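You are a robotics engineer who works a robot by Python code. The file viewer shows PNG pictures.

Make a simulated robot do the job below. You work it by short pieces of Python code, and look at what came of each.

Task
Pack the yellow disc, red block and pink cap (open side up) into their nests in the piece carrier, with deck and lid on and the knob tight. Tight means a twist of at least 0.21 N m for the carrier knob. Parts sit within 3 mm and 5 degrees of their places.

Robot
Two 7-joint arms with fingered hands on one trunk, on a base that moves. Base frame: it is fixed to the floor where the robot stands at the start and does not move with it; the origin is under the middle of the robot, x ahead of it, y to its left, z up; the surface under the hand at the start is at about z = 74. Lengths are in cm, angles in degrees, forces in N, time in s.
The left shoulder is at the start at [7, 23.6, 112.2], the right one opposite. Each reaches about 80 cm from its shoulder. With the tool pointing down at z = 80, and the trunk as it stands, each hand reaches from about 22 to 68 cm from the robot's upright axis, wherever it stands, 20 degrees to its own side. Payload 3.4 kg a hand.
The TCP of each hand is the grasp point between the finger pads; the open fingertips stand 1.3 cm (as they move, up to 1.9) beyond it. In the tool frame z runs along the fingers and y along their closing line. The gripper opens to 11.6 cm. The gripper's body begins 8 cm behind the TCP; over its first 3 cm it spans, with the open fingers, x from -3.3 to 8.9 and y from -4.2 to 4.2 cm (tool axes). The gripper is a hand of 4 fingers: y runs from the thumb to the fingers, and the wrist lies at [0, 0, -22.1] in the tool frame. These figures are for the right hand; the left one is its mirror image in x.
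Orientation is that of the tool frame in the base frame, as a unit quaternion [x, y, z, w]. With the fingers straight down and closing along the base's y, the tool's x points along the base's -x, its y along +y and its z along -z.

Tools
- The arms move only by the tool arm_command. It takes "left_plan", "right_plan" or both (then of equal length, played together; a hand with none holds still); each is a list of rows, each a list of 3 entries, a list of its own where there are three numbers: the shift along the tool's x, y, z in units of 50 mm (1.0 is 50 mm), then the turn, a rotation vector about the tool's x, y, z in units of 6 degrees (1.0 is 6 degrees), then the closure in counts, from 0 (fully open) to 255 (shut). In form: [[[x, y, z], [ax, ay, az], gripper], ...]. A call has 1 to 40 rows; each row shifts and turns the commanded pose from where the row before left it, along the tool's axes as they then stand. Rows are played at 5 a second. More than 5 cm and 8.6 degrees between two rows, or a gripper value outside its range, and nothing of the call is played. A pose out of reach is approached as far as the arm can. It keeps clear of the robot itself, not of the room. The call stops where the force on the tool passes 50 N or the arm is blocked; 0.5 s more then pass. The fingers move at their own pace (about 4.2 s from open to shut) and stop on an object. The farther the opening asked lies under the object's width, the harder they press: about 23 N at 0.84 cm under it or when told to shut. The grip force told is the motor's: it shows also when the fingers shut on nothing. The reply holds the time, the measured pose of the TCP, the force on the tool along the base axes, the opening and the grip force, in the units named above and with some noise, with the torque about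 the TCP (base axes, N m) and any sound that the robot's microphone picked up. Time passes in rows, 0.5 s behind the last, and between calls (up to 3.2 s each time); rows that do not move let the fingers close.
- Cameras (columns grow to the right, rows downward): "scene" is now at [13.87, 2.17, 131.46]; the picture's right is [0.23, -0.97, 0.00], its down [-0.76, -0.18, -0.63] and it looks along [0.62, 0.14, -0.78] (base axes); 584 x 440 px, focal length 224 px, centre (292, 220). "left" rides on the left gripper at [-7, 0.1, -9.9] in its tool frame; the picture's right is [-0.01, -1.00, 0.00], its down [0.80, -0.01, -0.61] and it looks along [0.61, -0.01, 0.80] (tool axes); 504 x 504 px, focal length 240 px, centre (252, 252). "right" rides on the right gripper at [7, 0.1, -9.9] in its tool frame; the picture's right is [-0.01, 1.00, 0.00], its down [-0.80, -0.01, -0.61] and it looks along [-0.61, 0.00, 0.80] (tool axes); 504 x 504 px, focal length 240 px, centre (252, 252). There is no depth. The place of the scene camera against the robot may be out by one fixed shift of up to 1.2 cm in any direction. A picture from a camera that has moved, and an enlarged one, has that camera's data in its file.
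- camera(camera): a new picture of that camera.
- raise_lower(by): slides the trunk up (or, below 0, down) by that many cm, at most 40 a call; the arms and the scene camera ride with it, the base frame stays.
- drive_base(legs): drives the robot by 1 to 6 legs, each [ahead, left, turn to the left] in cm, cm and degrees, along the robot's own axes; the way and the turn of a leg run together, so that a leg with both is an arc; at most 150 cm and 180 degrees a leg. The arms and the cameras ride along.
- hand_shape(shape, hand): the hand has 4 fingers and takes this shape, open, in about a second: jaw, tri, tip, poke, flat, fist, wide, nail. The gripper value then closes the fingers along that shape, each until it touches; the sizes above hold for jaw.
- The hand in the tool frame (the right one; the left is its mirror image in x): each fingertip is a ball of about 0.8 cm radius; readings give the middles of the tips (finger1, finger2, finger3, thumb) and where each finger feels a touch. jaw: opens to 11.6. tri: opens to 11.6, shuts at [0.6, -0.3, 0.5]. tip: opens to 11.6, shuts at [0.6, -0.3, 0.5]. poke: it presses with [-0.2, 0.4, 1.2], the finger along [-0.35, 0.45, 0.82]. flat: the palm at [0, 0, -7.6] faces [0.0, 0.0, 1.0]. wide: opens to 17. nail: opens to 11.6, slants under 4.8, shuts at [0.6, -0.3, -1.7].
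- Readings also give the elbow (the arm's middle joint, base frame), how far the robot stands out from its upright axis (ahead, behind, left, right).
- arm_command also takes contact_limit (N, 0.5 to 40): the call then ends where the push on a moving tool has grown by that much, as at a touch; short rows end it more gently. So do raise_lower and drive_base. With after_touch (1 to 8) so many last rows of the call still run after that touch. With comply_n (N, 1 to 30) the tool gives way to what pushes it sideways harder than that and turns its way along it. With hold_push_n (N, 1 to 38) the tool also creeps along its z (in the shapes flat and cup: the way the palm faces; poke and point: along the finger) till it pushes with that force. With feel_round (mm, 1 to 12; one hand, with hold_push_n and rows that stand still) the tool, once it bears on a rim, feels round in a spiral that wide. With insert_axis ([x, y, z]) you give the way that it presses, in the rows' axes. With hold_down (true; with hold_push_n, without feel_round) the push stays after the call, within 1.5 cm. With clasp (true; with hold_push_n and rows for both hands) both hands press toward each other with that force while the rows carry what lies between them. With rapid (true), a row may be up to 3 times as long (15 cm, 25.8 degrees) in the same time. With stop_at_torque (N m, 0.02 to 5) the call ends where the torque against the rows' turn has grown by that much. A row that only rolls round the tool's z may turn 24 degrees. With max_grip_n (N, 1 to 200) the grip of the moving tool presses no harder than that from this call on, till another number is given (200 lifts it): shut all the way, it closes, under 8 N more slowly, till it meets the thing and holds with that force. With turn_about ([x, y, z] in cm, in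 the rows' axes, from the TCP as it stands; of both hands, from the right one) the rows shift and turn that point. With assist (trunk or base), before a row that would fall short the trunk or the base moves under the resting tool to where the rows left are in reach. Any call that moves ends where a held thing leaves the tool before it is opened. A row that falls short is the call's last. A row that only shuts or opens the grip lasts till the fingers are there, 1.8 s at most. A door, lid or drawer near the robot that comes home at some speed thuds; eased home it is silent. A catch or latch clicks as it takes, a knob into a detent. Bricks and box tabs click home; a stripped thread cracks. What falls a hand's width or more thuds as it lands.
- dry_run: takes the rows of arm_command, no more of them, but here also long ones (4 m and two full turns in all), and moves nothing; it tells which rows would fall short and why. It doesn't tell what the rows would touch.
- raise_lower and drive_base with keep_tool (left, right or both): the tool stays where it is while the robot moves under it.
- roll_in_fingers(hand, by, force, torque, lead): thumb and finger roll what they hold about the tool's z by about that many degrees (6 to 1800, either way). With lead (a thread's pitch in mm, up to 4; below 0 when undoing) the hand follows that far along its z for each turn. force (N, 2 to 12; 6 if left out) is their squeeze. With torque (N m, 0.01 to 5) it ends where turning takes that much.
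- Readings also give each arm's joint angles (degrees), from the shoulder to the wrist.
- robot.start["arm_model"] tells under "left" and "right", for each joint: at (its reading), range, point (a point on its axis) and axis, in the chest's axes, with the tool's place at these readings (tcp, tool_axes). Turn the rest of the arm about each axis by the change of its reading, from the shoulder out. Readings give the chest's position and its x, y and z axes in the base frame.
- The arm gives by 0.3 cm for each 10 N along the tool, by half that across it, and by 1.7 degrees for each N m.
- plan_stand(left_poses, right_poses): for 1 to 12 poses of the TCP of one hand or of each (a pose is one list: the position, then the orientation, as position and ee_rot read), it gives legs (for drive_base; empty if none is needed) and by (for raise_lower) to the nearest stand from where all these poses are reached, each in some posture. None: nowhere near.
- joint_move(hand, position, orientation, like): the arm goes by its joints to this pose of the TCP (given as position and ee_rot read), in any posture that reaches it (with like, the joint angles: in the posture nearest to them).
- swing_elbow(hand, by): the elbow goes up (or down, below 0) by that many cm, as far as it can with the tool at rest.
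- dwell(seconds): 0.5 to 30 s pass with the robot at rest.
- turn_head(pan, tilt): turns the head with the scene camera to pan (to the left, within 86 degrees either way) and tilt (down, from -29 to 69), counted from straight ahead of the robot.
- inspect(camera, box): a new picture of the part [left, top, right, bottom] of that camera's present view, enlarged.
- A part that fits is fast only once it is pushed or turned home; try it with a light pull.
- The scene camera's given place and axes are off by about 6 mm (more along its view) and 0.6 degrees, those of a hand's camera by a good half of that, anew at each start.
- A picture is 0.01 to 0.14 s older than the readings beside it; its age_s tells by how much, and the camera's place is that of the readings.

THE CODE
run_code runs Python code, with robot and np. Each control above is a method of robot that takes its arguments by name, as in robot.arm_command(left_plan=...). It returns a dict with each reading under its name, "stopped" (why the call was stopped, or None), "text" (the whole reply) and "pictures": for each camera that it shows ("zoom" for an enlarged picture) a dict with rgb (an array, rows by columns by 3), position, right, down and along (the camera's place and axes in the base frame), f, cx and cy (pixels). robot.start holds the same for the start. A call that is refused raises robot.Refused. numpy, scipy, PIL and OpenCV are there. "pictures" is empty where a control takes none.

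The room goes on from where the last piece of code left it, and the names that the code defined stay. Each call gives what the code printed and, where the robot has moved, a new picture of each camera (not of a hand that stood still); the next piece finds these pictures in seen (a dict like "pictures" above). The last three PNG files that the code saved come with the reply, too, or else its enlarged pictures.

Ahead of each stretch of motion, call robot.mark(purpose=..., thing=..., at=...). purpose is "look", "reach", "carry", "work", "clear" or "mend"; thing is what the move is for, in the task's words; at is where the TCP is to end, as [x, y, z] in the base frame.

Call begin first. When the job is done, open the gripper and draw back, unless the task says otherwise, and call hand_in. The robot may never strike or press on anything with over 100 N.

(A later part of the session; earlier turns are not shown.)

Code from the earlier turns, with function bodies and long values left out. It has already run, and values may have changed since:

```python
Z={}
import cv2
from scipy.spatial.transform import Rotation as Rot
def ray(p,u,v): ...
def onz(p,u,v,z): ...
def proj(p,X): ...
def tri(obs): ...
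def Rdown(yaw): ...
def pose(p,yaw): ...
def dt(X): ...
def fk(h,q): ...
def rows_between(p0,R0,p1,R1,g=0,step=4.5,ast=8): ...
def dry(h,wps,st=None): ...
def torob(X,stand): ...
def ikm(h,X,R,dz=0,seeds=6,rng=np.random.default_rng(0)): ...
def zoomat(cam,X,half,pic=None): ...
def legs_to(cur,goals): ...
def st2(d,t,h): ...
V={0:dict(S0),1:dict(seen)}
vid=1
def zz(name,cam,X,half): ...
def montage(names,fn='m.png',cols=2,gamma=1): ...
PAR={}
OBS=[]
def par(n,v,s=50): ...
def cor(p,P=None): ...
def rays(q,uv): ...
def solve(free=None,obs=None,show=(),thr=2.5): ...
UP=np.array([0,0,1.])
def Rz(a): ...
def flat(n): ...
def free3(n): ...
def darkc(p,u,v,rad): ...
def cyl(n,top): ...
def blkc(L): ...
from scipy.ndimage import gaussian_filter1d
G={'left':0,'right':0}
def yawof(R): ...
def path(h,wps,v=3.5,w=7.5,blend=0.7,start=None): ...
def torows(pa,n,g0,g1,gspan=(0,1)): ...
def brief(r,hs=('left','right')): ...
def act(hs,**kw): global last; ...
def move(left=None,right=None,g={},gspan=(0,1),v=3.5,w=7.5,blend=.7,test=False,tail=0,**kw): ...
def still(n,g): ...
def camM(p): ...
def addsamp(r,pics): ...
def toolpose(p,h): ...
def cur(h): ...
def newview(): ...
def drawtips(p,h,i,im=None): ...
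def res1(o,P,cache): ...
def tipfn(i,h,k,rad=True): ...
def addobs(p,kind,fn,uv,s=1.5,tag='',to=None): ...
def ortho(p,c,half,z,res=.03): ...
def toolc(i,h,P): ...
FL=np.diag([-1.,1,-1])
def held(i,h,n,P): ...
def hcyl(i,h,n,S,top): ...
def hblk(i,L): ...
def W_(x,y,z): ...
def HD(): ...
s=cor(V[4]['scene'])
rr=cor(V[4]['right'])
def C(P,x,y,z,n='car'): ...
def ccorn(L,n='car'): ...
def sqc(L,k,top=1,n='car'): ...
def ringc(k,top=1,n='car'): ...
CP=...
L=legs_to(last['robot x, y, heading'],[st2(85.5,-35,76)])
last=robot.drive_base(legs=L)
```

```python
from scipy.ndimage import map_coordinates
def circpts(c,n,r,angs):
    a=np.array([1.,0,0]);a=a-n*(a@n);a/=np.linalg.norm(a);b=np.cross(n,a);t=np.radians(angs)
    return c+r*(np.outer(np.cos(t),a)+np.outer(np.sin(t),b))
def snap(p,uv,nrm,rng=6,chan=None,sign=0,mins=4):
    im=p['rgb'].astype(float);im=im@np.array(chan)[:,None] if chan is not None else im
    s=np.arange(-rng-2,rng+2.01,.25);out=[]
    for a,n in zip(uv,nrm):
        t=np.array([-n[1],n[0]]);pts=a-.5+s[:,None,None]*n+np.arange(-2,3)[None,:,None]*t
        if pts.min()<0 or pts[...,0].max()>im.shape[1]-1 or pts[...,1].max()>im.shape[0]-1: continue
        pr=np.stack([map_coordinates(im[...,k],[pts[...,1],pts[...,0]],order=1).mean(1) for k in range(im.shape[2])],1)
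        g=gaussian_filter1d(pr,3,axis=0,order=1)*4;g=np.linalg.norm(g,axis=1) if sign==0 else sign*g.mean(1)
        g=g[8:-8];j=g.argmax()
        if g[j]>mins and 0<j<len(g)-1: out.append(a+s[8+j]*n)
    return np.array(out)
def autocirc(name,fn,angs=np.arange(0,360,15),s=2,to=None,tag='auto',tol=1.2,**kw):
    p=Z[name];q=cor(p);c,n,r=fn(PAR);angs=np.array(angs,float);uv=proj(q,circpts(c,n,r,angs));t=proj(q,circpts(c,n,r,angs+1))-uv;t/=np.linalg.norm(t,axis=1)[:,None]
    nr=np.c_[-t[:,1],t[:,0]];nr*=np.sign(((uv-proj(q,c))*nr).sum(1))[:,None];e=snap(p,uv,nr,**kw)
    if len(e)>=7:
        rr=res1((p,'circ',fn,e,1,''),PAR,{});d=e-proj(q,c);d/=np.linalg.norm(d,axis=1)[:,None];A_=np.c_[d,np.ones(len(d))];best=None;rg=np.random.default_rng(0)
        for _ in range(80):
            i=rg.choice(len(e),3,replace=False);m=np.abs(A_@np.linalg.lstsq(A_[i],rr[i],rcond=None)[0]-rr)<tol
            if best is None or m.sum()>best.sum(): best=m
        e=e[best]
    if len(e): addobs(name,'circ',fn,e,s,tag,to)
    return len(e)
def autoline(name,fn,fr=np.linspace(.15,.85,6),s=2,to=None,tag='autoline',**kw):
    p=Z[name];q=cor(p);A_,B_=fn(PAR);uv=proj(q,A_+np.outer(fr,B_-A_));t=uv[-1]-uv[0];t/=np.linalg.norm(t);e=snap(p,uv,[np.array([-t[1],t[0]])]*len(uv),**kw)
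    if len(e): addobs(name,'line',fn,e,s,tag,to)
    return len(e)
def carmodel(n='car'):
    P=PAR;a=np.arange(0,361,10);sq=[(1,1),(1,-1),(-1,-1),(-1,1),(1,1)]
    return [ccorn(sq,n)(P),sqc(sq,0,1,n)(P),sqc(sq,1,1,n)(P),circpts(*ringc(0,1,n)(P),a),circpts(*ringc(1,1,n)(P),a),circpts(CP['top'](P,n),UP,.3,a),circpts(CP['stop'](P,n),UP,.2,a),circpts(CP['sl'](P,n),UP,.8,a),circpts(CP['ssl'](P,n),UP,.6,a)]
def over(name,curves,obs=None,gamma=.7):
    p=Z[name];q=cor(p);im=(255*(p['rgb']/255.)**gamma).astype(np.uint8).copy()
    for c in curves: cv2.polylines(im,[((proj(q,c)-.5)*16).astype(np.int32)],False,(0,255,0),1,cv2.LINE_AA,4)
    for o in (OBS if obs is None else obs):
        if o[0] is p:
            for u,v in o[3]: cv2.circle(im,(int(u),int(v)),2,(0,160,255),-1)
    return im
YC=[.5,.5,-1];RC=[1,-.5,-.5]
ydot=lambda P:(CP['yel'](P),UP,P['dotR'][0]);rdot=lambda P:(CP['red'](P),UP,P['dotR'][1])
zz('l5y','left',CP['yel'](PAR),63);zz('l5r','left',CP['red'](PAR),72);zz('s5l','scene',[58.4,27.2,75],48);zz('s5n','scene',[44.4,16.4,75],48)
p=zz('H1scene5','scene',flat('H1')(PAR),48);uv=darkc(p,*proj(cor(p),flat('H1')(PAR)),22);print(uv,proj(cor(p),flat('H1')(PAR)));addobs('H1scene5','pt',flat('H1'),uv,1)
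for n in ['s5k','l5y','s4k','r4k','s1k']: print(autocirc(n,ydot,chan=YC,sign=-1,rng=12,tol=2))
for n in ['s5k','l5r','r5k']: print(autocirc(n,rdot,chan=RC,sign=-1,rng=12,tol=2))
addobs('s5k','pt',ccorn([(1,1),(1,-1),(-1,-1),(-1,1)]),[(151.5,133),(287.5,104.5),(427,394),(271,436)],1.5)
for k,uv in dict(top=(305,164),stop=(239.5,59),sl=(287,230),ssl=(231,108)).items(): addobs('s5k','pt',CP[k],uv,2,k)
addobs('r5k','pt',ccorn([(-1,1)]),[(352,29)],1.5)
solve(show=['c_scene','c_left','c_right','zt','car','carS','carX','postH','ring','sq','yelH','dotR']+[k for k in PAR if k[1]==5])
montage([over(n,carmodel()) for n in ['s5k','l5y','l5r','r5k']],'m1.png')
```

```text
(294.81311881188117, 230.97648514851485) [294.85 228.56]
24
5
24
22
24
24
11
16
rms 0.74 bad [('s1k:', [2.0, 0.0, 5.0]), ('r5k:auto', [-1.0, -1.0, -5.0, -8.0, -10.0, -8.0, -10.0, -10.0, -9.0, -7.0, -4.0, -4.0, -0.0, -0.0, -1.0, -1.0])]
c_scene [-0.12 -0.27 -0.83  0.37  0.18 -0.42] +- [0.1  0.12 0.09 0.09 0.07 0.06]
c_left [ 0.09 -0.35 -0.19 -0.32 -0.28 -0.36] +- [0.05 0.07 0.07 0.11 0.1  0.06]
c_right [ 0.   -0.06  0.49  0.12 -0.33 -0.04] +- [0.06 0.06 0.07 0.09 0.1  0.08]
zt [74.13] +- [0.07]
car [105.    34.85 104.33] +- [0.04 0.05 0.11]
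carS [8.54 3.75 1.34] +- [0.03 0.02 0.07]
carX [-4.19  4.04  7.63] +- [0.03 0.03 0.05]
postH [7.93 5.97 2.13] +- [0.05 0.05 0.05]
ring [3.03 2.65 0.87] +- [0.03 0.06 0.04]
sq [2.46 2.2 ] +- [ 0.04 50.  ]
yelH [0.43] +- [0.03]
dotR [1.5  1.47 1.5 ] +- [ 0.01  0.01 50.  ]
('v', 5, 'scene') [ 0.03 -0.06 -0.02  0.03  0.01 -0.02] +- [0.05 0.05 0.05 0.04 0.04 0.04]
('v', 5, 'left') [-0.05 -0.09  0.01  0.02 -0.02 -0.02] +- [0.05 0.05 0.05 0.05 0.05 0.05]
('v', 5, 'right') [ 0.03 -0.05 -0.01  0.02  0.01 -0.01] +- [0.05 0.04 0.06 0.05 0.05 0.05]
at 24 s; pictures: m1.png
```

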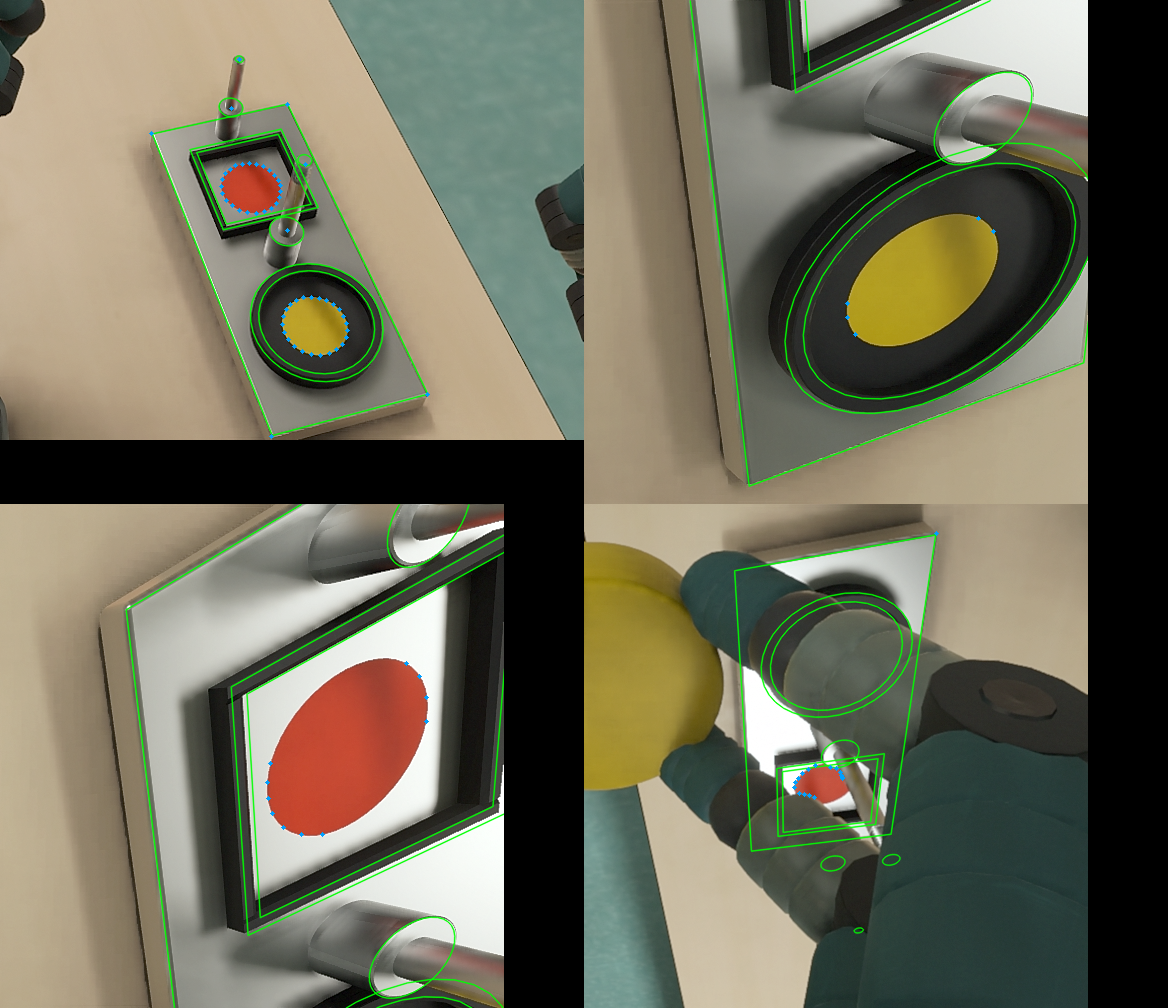

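```python
OBS[:]=[o for o in OBS if o[5] not in ('r5k:auto','l5y:auto','l5r:auto')]
print(autocirc('l5y',ydot,chan=YC,sign=-1,rng=12,tol=3,s=3),autocirc('l5r',rdot,chan=RC,sign=-1,rng=12,tol=3,s=3))
addobs('l5y','pt',ccorn([(-1,1)]),[(165.5,486)],1.5);addobs('l5r','pt',ccorn([(1,1)]),[(128,103)],1.5)
addobs('l5r','pt',sqc([(1,1),(-1,1)],0),[(227,182),(244,430)],2);addobs('l5r','pt',sqc([(1,1),(-1,1)],0,0),[(208,186),(227,423)],2)
addobs('r5k','circ',rdot,[(238,259.5),(210.5,282),(236,299.5)])
solve(show=['zt','car','carS','carX','postH','ring','sq','yelH','dotR'])
def tcp_for(n,X,yaw):
    x=PAR[n];Ro=Rot.from_matrix(Rz(yaw));R=Ro*Rot.from_matrix(FL)*Rot.from_rotvec(np.radians(x[3:])).inv()
    return np.array(X)-R.apply(x[:3]),R
cy_=PAR['car'][2];ax=Rz(cy_)[:,0]
T,R=tcp_for('hdisc',CP['yel'](PAR),cy_);print(T)
robot.mark(purpose='carry',thing='yellow disc',at=T.round(2).tolist())
move(right=[(T-ax*.8+[0,0,7],R),(T+[0,0,1.5],R)],v=2.8)
print(cur('right')[0],T+[0,0,1.5])
newview()
zz('s6k','scene',T,40);zz('r6k','right',T,100);zz('l6y','left',T,63)
a=np.arange(0,361,10)
dm=lambda i:[circpts(*hcyl(i,'right','hdisc','discS',k)(PAR),a) for k in (0,1)]
montage([over(n,carmodel()+dm(6)) for n in ['s6k','r6k','l6y']],'m1.png')
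```

```text
24 24
rms 0.48 bad []
zt [74.13] +- [0.07]
car [105.    34.86 104.28] +- [0.04 0.04 0.1 ]
carS [8.54 3.73 1.32] +- [0.02 0.02 0.06]
carX [-4.2   4.02  7.62] +- [0.02 0.02 0.05]
postH [7.92 5.97 2.12] +- [0.05 0.05 0.05]
ring [3.05 2.65 0.8 ] +- [0.03 0.06 0.04]
sq [2.47 2.2 ] +- [ 0.01 50.  ]
yelH [0.43] +- [0.02]
dotR [1.5  1.49 1.5 ] +- [ 0.01  0.01 50.  ]
[106.09  30.76  77.38]
t 25.9 stopped None chest [91.76, -12.68, 112.21]
right [106.07, 31.1, 78.83] yaw 104.06 z [-0.002, 0.001, -1.0] F [-0.4, -0.1, -0.4] T [-0.05, -0.03, 0.02] gap 2.99 grip 12.3 
  tips [[1.88, 2.28, 0.38], [-1.9, 2.15, 0.41], [-1.9, -2.33, 0.42], [1.97, -2.09, 0.4]] q [65.8, 19.3, -79.7, 88.4, 66.9, -90.9, -51.5]
  > left_touch: [[-1.83, 2.07, 0.49], [1.91, 2.09, 0.38], [1.79, -1.99, 0.38], [-1.9, -2.03, 0.41]]
  > right_touch: [[1.59, 1.9, 0.45], [-1.65, 1.8, 0.43], [-1.53, -1.98, 0.39], [1.67, -1.87, 0.41]]
  > right joints allow a turn about the tool's z of: [250.0, -120.0]
[106.09  30.91  78.81] [106.09  30.76  78.88]
at 26 s; pictures: scene, right, m1.png
```

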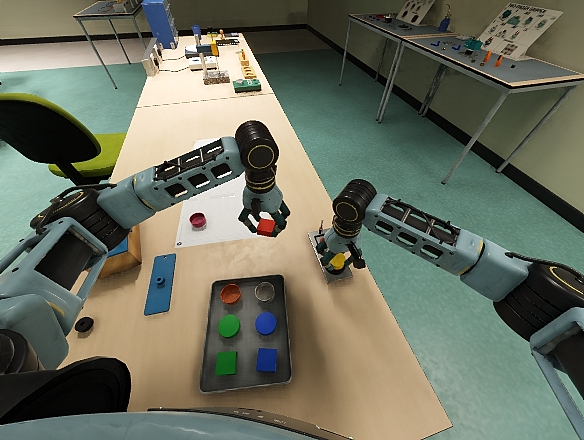

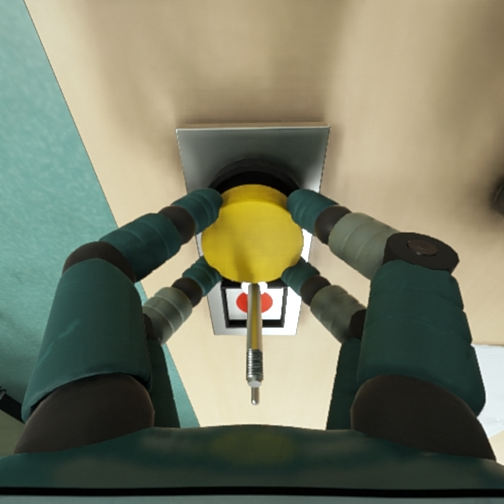

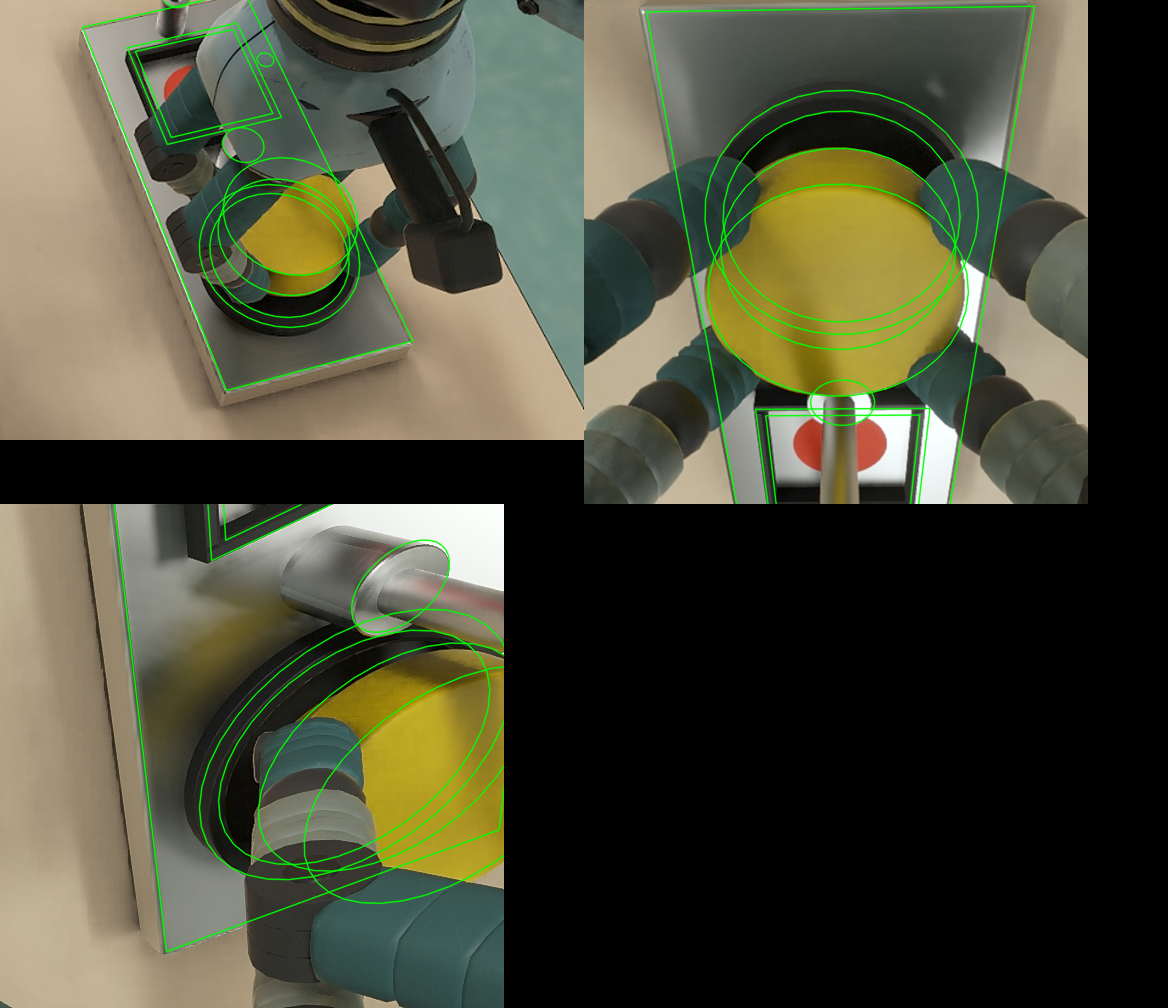

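```python
def zbox(name,cam,box):
    Z[name]=robot.inspect(camera=cam,box=box)['pictures']['zoom'];Z[name]['key']=(vid,cam);return Z[name]
zbox('r6a','right',[168,112,336,280]);zbox('r6b','right',[184,274,324,414]);zbox('r6c','right',[213,335,297,419])
montage(['r6a','r6b','r6c','l6y'],'m1.png',gamma=.5)
```

```text
at 26 s; pictures: m1.png
```

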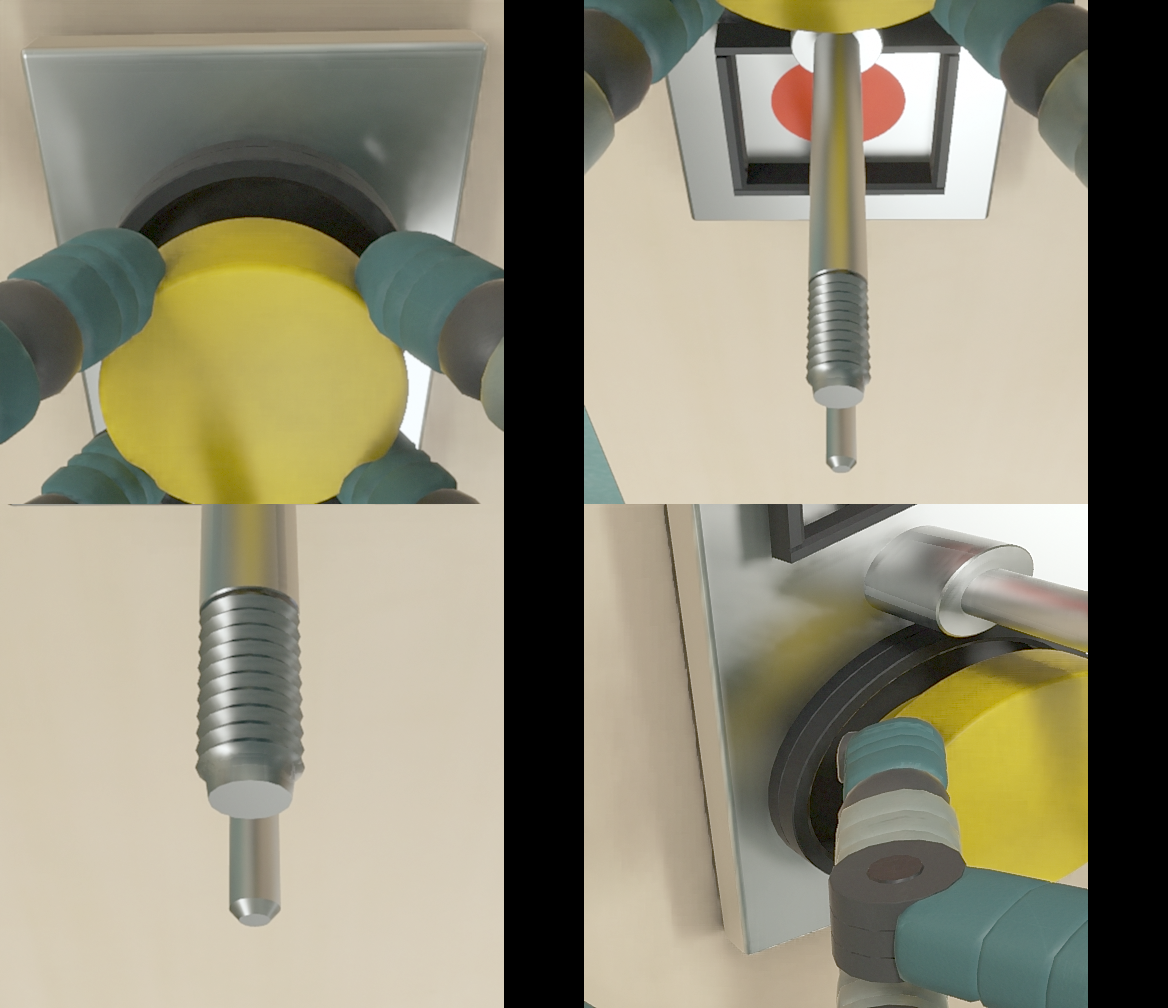

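```python
addobs('r6a','pt',ccorn([(-1,-1),(-1,1)]),[(23,52),(488,42)],2);addobs('r6b','pt',ccorn([(1,-1),(1,1)]),[(108,220),(405,218.5)],2)
addobs('r6c','pt',CP['top'],(250,799.5-504),1.5);addobs('r6c','pt',CP['stop'],(255,920-504),1.5)
addobs('r6a','circ',ringc(1),[(258,177)]);addobs('r6a','circ',ringc(0),[(258,154)],2.5)
addobs('r6b','circ',rdot,[(187.5,101),(321.5,100),(228,139.5),(280,139.5),(229,61),(278,61)],1.5)
addobs('r6b','pt',sqc([(1,-1),(1,1),(-1,-1),(-1,1)],0),[(150,195),(361,194),(131,42),(377,41)],3)
addobs('r6b','pt',sqc([(1,-1),(1,1)],1,0),[(164,163),(347,162)],2)
addobs('l6y','pt',ccorn([(-1,1)]),[(165.5,954-504)],1.5);addobs('l6y','pt',sqc([(-1,1)],0),[(207,59)],2)
print(autocirc('l6y',ringc(1),angs=np.arange(110,220,10),rng=6,mins=1))
addobs('s6k','pt',ccorn([(1,1),(-1,1),(-1,-1)]),[(80,29),(225,391),(412,341)],1.5)
par('hdisc2',PAR['hdisc'],[1,1,.1,.6,.6,.01])
for n,k,an in [('r6k',1,np.r_[np.arange(5,35,8),np.arange(75,135,10),np.arange(172,205,8)]),('r6k',0,np.arange(255,315,8)),('l6y',0,np.arange(100,135,6)),('s6k',0,np.arange(250,310,10))]:
    print(autocirc(n,hcyl(6,'right','hdisc2','discS',k),angs=an,chan=YC,sign=-1,rng=10,tol=2))
solve(show=['c_right','zt','car','carS','carX','postH','ring','sq','yelH','hdisc2','discS'])
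def incar(X,n='car'): return Rz(PAR[n][2]).T@(np.array(X)-C(PAR,0,0,0,n))
o,Ro=held(6,'right','hdisc2',PAR);print('disc in carrier',incar(o),Ro[:,2],'shift',CP['yel'](PAR)-o)
```

```text
7
15
8
6
6
rms 0.54 bad [('r4k:', [-1.0, -3.0, 6.0])]
c_right [ 0.01 -0.1   0.53  0.02 -0.33 -0.01] +- [0.05 0.06 0.06 0.08 0.07 0.07]
zt [74.12] +- [0.06]
car [105.01  34.86 104.32] +- [0.04 0.04 0.08]
carS [8.55 3.74 1.3 ] +- [0.02 0.01 0.05]
carX [-4.15  4.04  7.64] +- [0.02 0.02 0.05]
postH [8.04 6.03 2.15] +- [0.03 0.03 0.04]
ring [3.04 2.64 0.72] +- [0.02 0.02 0.03]
sq [2.47 2.17] +- [0.01 0.03]
yelH [0.43] +- [0.02]
hdisc2 [ 0.03 -0.01  1.48  0.04 -0.07 -0.  ] +- [0.05 0.04 0.06 0.57 0.55 0.01]
discS [2.47 1.56] +- [0.01 0.04]
disc in carrier [-4.07 -0.07  1.93] [-0. -0.  1.] shift [-0.05 -0.1  -1.5 ]
at 26 s; pictures: none, as the robot has not moved
```

```python
def nudge(h,d,dyaw=0,n=4,g=None,tail=0,rv=None,**kw):
    p,R=cur(h);g=G[h] if g is None else g
    w=np.radians([0,0,dyaw]) if rv is None else np.radians(rv)
    rows=[]
    for i in range(n):
        rows.append([(R.inv().apply(np.array(d,float)/n)/5).tolist(),(np.degrees(R.inv().apply(w/n))/6).tolist(),int(g)]);R=Rot.from_rotvec(w/n)*R
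    r=act([h],**{h+'_plan':rows+still(tail,g)},**kw);print('moved',cur(h)[0]-p,'asked',np.array(d));return r
nudge('right',[-.05,-.1,-1.45],n=6,tail=3,contact_limit=4)
newview();zz('r7k','right',T,100);zz('l7y','left',T,63);zz('s7k','scene',T,40)
dm=lambda i:[circpts(*hcyl(i,'right','hdisc2','discS',k)(PAR),a) for k in (0,1)]
print(incar(held(7,'right','hdisc2',PAR)[0]))
montage(['r7k','l7y','s7k',over('r7k',carmodel()+dm(7),gamma=1)],'m1.png',gamma=.55)
```

```text
t 27.7 stopped stopped in row 7 (right hand): the force on the tool changed by as much as was asked; the commanded pose now lies on the row's line, as far along as the tool got chest [91.77, -12.69, 112.21]
right [105.99, 30.92, 77.71] yaw 104.06 z [-0.0, 0.003, -1.0] F [-0.8, 0.4, -0.3] T [0.01, 0.01, 0.0] gap 3.13 grip 11.8 
  tips [[1.88, 2.28, 0.38], [-1.92, 2.3, 0.36], [-1.9, -2.33, 0.42], [2.05, -2.26, 0.45]] q [64.8, 19.2, -80.3, 87.9, 66.0, -89.8, -51.7]
  > left_touch: [[-1.82, 2.04, 0.43], [1.95, 2.14, 0.41], [1.79, -1.97, 0.39], [-1.93, -1.96, 0.45]]
  > right_touch: [[1.56, 1.89, 0.39], [-1.52, 1.83, 0.4], [-1.65, -1.9, 0.47], [1.81, -1.77, 0.34]]
  > right joints allow a turn about the tool's z of: [260.0, -120.0]
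  > stopped in row 7 (right hand): the force on the tool changed by as much as was asked; the commanded pose now lies on the row's line, as far along as the tool got
moved [-0.18  0.05 -1.06] asked [-0.05 -0.1  -1.45]
[-4.    0.04  0.85]
at 28 s; pictures: scene, right, m1.png
```

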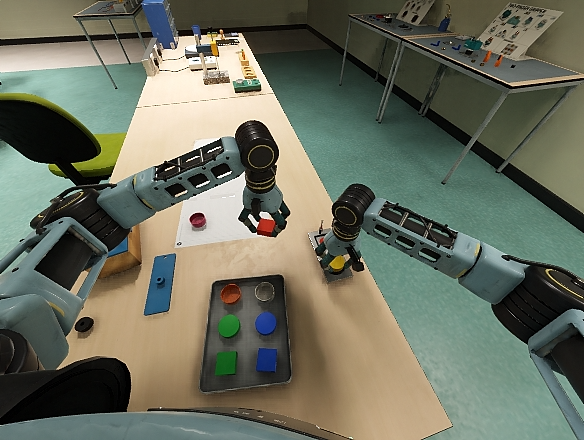

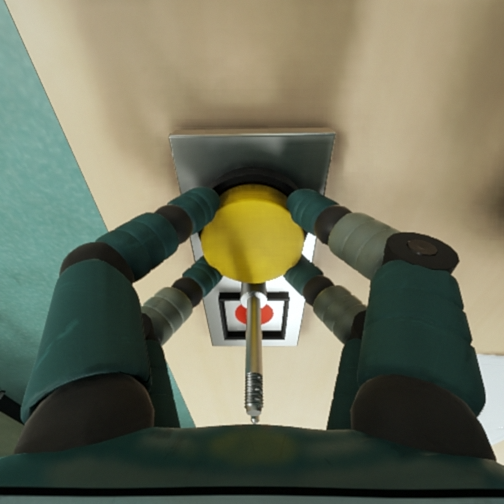

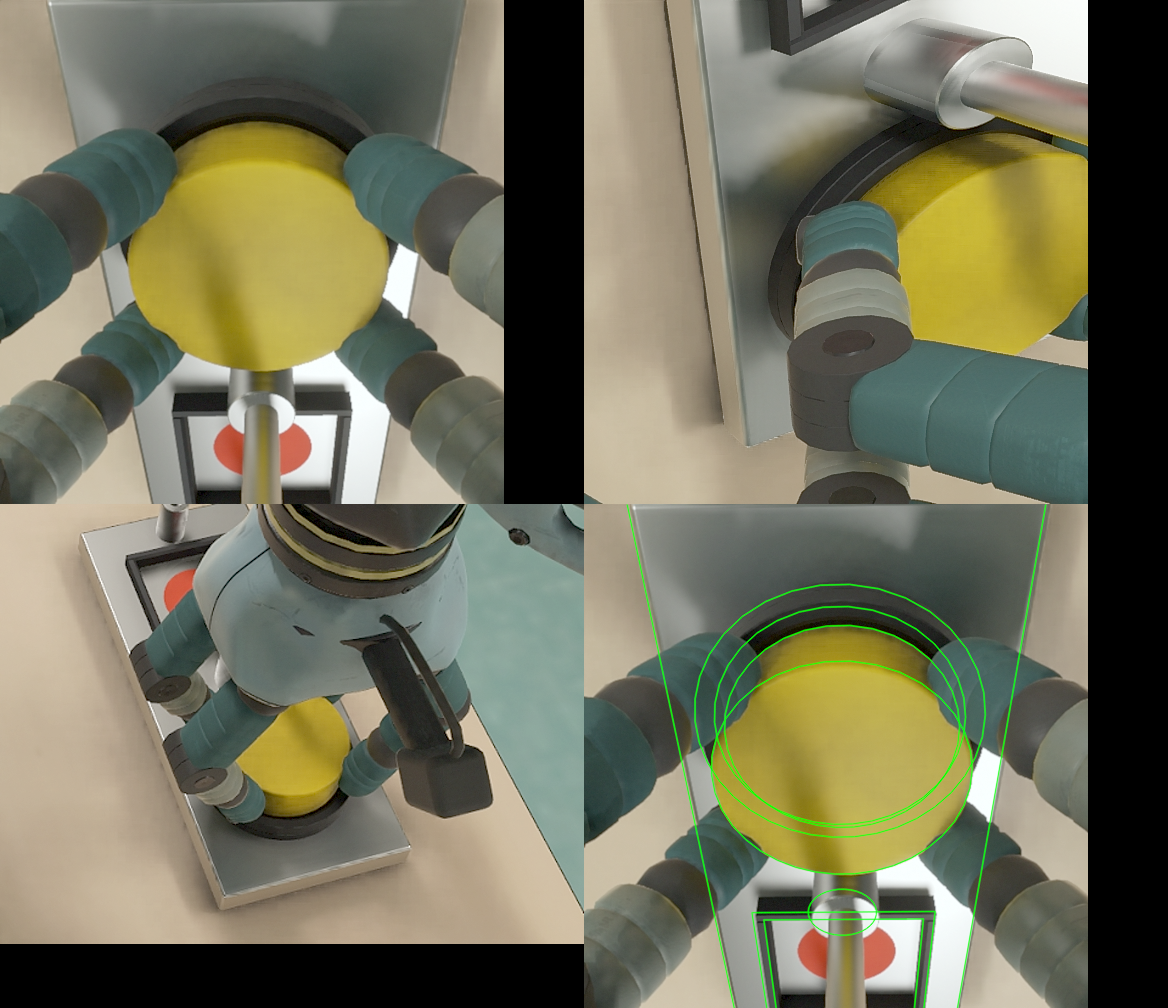

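```python
zbox('r7a','right',[162,116,342,296]);zbox('r7b','right',[184,285,324,425]);zbox('r7c','right',[211,150,295,234]);zbox('l7c','left',[420,115,504,199])
montage(['r7a','r7b','r7c','l7c'],'m1.png',gamma=.45)
```

```text
at 28 s; pictures: m1.png
```

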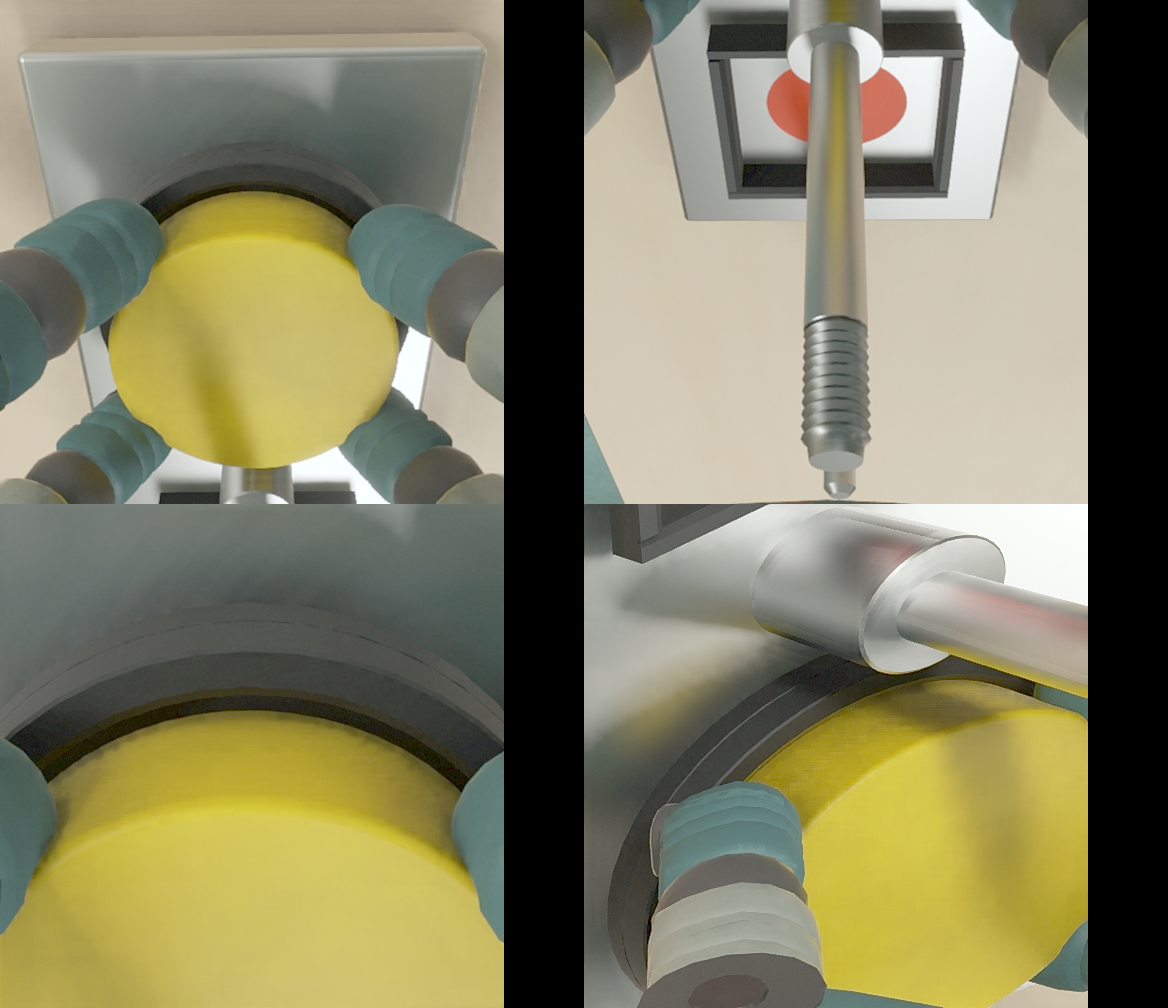

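```python
par('ringH',1.1,1);par('ringC',2.7,1)
def ringc(k,top=1,n='car'): return lambda P:(C(P,P['carX'][0],0,top*P['ringH'][0],n),UP,P['ring'][k])
OBS[:]=[o for o in OBS if not (o[1]=='circ' and 'ringc' in o[2].__qualname__)]
addobs('r7a','pt',ccorn([(-1,-1),(-1,1)]),[(18,55),(487,45.5)],2);addobs('r7b','pt',ccorn([(1,-1),(1,1)]),[(101.5,220.5),(409.5,219)],2)
addobs('r7b','pt',CP['top'],(251.5,460.5),1);addobs('r7b','pt',CP['stop'],(255.5,495),1.5)
addobs('r7b','circ',rdot,[(183,102),(323.5,102),(224,141),(280,142)],1.5)
addobs('r7c','circ',ringc(0,0),[(262,99)],2);addobs('r7c','circ',ringc(0),[(262,148)],2);addobs('r7c','circ',ringc(1),[(262,182)],2)
addobs('r7a','circ',ringc(0),[(409,330),(399,350),(101,328),(108,348)],2)
addobs('l7y','pt',ccorn([(-1,1)]),[(165.5,447)],1.5);addobs('l7y','pt',sqc([(-1,1)],0),[(206,55)],2)
par('slR',.8,1);sleeve=lambda P:(CP['sl'](P),UP,P['slR'][0])
addobs('l7c','circ',sleeve,[(275,135),(422,64),(385,30),(314,170)],2)
addobs('l7c','circ',ringc(0,0),[(23,412),(65,289),(160,192)],2.5)
par('hdisc3',PAR['hdisc2'],[1,1,.1,.8,.8,.01])
for n,k,an in [('r7k',1,np.r_[np.arange(5,35,8),np.arange(75,135,10),np.arange(172,205,8)]),('r7c',0,np.arange(255,315,8)),('l7c',0,np.arange(90,145,6)),('s7k',1,np.arange(0,50,10))]:
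    print(autocirc(n,hcyl(7,'right','hdisc3','discS',k),angs=an,chan=YC,sign=-1,rng=12,tol=2))
solve(show=['zt','car','carS','carX','postH','ring','ringH','sq','yelH','hdisc3','discS','slR',('v',7,'right')])
o,Ro=held(7,'right','hdisc3',PAR);print('disc in carrier',incar(o),Ro[:,2],'shift',CP['yel'](PAR)-o)
dm=lambda i:[circpts(*hcyl(i,'right','hdisc3','discS',k)(PAR),a) for k in (0,1)]
montage([over(n,carmodel()+dm(7),gamma=.45) for n in ['r7a','l7c','s7k']]+[over('l5y',carmodel(),gamma=.45)],'m1.png')
```

```text
15
8
4
5
rms 0.57 bad [('l7c:auto', [4.0, 13.0, -8.0, -7.0])]
zt [74.12] +- [0.06]
car [105.    34.84 104.31] +- [0.04 0.04 0.07]
carS [8.54 3.74 1.32] +- [0.02 0.01 0.05]
carX [-4.18  4.03  7.63] +- [0.02 0.02 0.05]
postH [8.03 6.01 2.17] +- [0.02 0.03 0.03]
ring [2.91 2.64 0.67] +- [0.01 0.02 0.03]
ringH [1.08] +- [0.04]
sq [2.47 2.17] +- [0.01 0.03]
yelH [0.44] +- [0.02]
hdisc3 [ 0.   -0.01  1.49 -0.55 -0.42 -0.  ] +- [0.04 0.04 0.05 0.72 0.68 0.01]
discS [2.48 1.54] +- [0.01 0.04]
slR [0.8] +- [0.01]
('v', 7, 'right') [-0.05 -0.06 -0.03  0.01 -0.01 -0.  ] +- [0.03 0.03 0.04 0.05 0.05 0.05]
disc in carrier [-4.04 -0.02  0.81] [ 0.01 -0.01  1.  ] shift [ 0.02 -0.14 -0.36]
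at 28 s; pictures: m1.png
```

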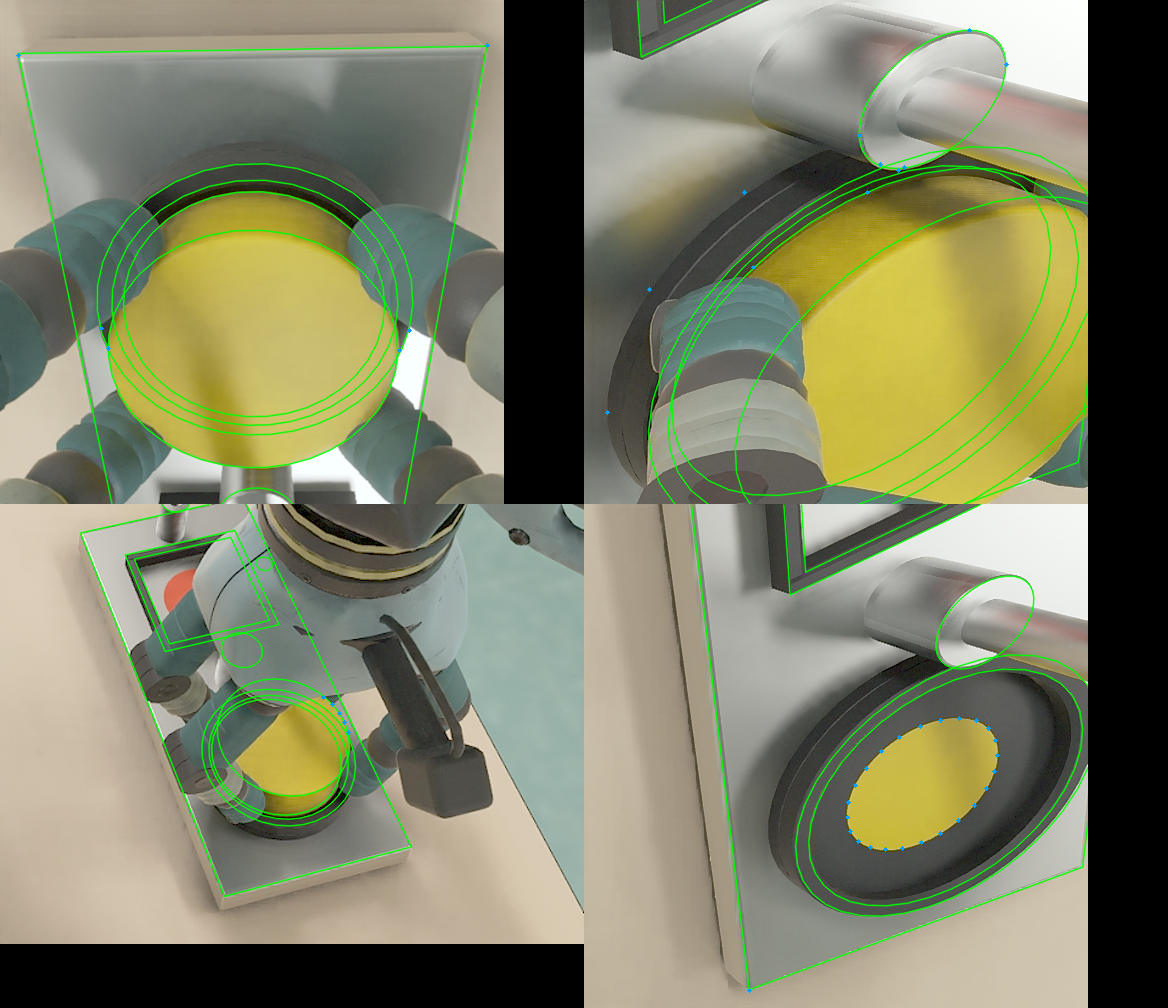

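```python
OBS[:]=[o for o in OBS if o[5]!='l7c:auto']
def tilted(yaw,toward,ang):
    axis=Rz(toward)@np.array([0,-1.,0]);return Rot.from_rotvec(axis*np.radians(ang))*Rdown(yaw)
cy_=PAR['car'][2];ax=Rz(cy_)[:,0]
Rpark=tilted(150.7,150.7,25);Ppark=C(PAR,2,0,0)+Rz(-29.3)@[16.5,0,0];Ppark[2]=81.5
TB,RB=tcp_for('hblk',CP['red'](PAR),cy_);print(TB,Ppark,Rpark.apply([0,0,1]))
pr,Rr=cur('right');pl,Rl=cur('left')
wr=[(pr+[0,0,4.5]-ax*.7,Rr),(Ppark,Rpark)];wl=[(np.r_[TB[:2],87.5],RB),(TB+[0,0,1.6],RB)]
ok=move(right=wr,test=True) and move(right=wr,left=[(pl+[0,0,.01],Rl)]+wl,test=True)
print(ok)
robot.mark(purpose='clear',thing='yellow disc',at=Ppark.round(1).tolist())
act(['right'],right_plan=still(2,148))
move(right=wr,g=dict(right=0),gspan=(.3,1))
newview();zz('s8k','scene',C(PAR,0,0,2),48);zz('l8y','left',CP['yel'](PAR),63);zz('r8k','right',C(PAR,0,0,3),110)
montage([over(n,[]) for n in ['s8k','l8y','r8k']]+[over('r8k',carmodel())],'m1.png')
```

```text
[104.09  38.59  77.52] [118.89  28.71  81.5 ] [-0.37  0.21 -0.91]
rows 11 DRY: ['every row is in reach']
rows 11 DRY: ['every row is in reach']
True
t 28.8 stopped None chest [91.76, -12.69, 112.21]
right [106.0, 30.93, 77.73] yaw 104.06 z [-0.0, 0.003, -1.0] F [-0.1, 1.0, -0.9] T [0.03, -0.01, -0.02] gap 4.99 grip 0.1 
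  tips [[1.88, 3.25, 0.48], [-1.92, 3.27, 0.5], [-1.92, -3.27, 0.43], [1.97, -3.28, 0.41]] q [64.8, 19.2, -80.3, 87.9, 66.0, -89.8, -51.8]
  > left_mean force: [0.27, -0.14, -0.07]
  > left_touch: [[-1.93, 2.12, 0.41], [1.96, 2.07, 0.42], [1.71, -1.98, 0.36], [-1.93, -2.03, 0.4]]
  > right_mean force: [-0.08, 0.23, -0.27]
  > right joints allow a turn about the tool's z of: [260.0, -120.0]
t 31.9 stopped None chest [91.67, -12.75, 112.2]
right [119.13, 28.45, 81.56] yaw 150.9 z [-0.374, 0.208, -0.904] F [-0.1, -0.5, 0.3] T [0.0, 0.01, 0.0] gap 11.58 grip 0.1 
  tips [[2.01, 6.6, 0.47], [-1.9, 6.65, 0.48], [-1.92, -6.56, 0.54], [1.93, -6.66, 0.37]] q [56.4, 58.0, -68.7, 107.2, 84.2, -65.5, -121.8]
  > left_touch: [[-1.93, 2.05, 0.41], [1.85, 2.08, 0.39], [1.75, -2.05, 0.39], [-1.85, -2.0, 0.42]]
  > right joints allow a turn about the tool's z of: [290.0, -50.0]
at 32 s; pictures: scene, right, m1.png
```

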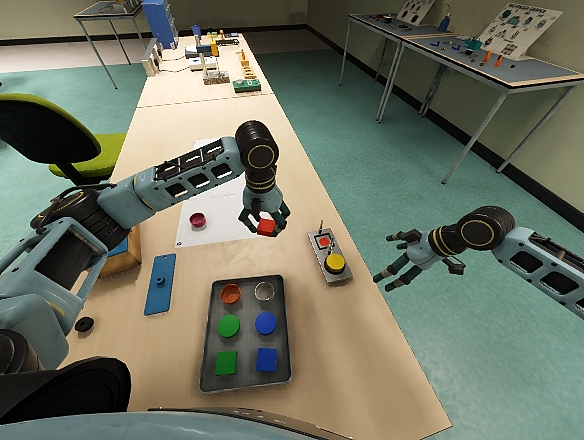

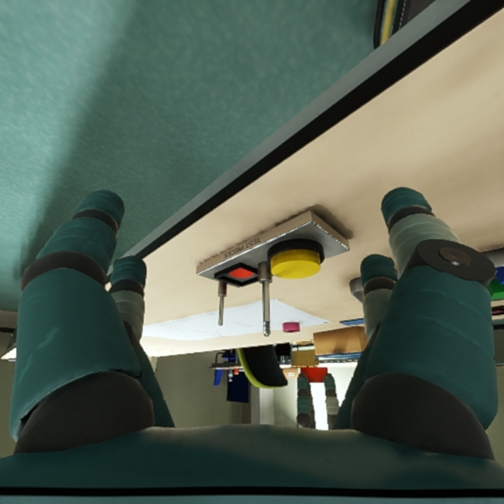

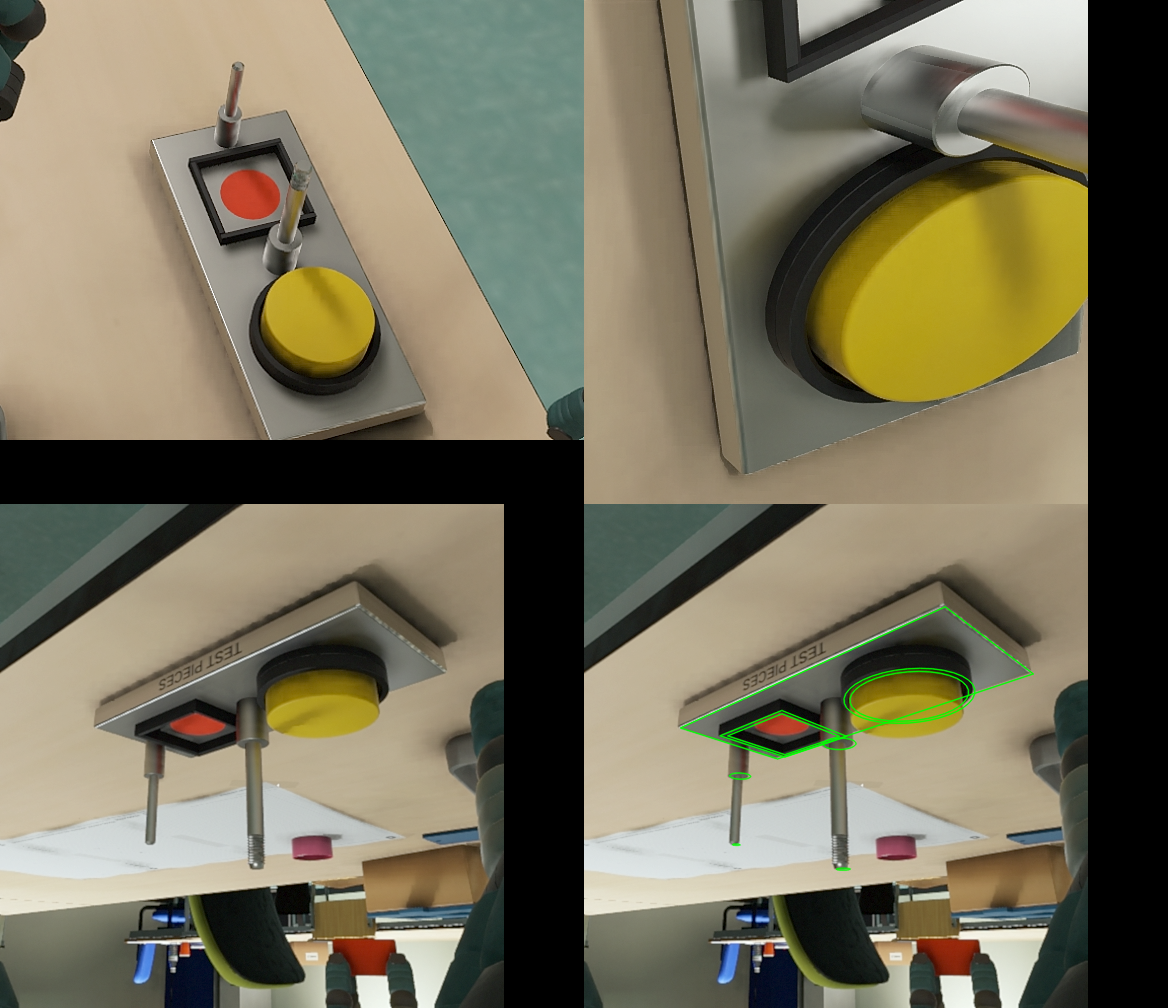

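```python
addobs('r8k','pt',ccorn([(1,-1),(-1,-1),(-1,1)]),[(94,223),(360,101),(446,168)],1)
addobs('r8k','pt',CP['top'],(256.5,364),.8);addobs('r8k','pt',CP['stop'],(150.5,340),.8)
addobs('s8k','pt',ccorn([(1,1),(1,-1),(-1,-1)]),[(150.5,139.5),(286.5,110.5),(425.5,401)],1.5);autocirc('s8k',rdot,chan=RC,sign=-1,rng=8)
addobs('l8y','pt',ccorn([(-1,1)]),[(161.5,475)],1.5);addobs('l8y','pt',sqc([(-1,1)],0),[(203,83)],2)
par('dseat',[-4.1,0,.44]);dtop=lambda P:(C(P,P['dseat'][0],P['dseat'][1],P['dseat'][2]+P['discS'][1]),UP,P['discS'][0])
print(autocirc('s8k',dtop,angs=np.arange(0,150,12),chan=YC,sign=-1,rng=8),autocirc('l8y',dtop,angs=np.arange(240,350,12),chan=YC,sign=-1,rng=10,tol=2),autocirc('r8k',dtop,angs=np.arange(100,220,15),chan=YC,sign=-1,rng=5))
solve(show=['car','dseat','postH'])
robot.mark(purpose='carry',thing='red block',at=TB.round(2).tolist())
move(left=[(np.r_[TB[:2],88],RB),(TB+[0,0,1.6],RB)],v=2.8,blend=.5)
newview();zz('s9k','scene',C(PAR,2,0,2),44);zz('r9k','right',C(PAR,3,0,4),56);zbox('l9a','left',[152,120,352,320]);zbox('l9b','left',[172,260,332,420])
bm=lambda i:[hblk(i,[(1,1,k),(1,-1,k),(-1,-1,k),(-1,1,k),(1,1,k)])(PAR) for k in (0,1)]
montage(['s9k','r9k','l9a','l9b'],'m1.png',gamma=.6);print(incar(held(9,'left','hblk',PAR)[0]))
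```

```text
13 9 8
rms 0.44 bad []
car [105.    34.87 104.29] +- [0.03 0.03 0.07]
dseat [-4.13 -0.03  0.5 ] +- [0.03 0.03 0.04]
postH [8.03 6.02 2.19] +- [0.02 0.02 0.03]
t 35.6 stopped None chest [91.79, -12.7, 112.21]
left [104.19, 38.74, 79.2] yaw 103.65 z [0.001, 0.004, -1.0] F [0.3, -1.1, 0.8] T [-0.01, 0.0, -0.03] gap 3.66 grip 11.8 
  tips [[-1.92, 2.64, 0.46], [1.9, 2.56, 0.39], [1.97, -2.65, 0.42], [-1.85, -2.52, 0.38]] q [64.7, 4.9, -69.6, 62.3, 59.1, -92.5, 170.0]
  > left_touch: [[-1.92, 2.1, 0.41], [1.93, 2.09, 0.45], [1.71, -2.03, 0.39], [-1.99, -2.0, 0.44]]
  > left joints allow a turn about the tool's z of: [340.0, 0.0]
[4.1  0.02 1.63]
at 36 s; pictures: scene, left, m1.png
```

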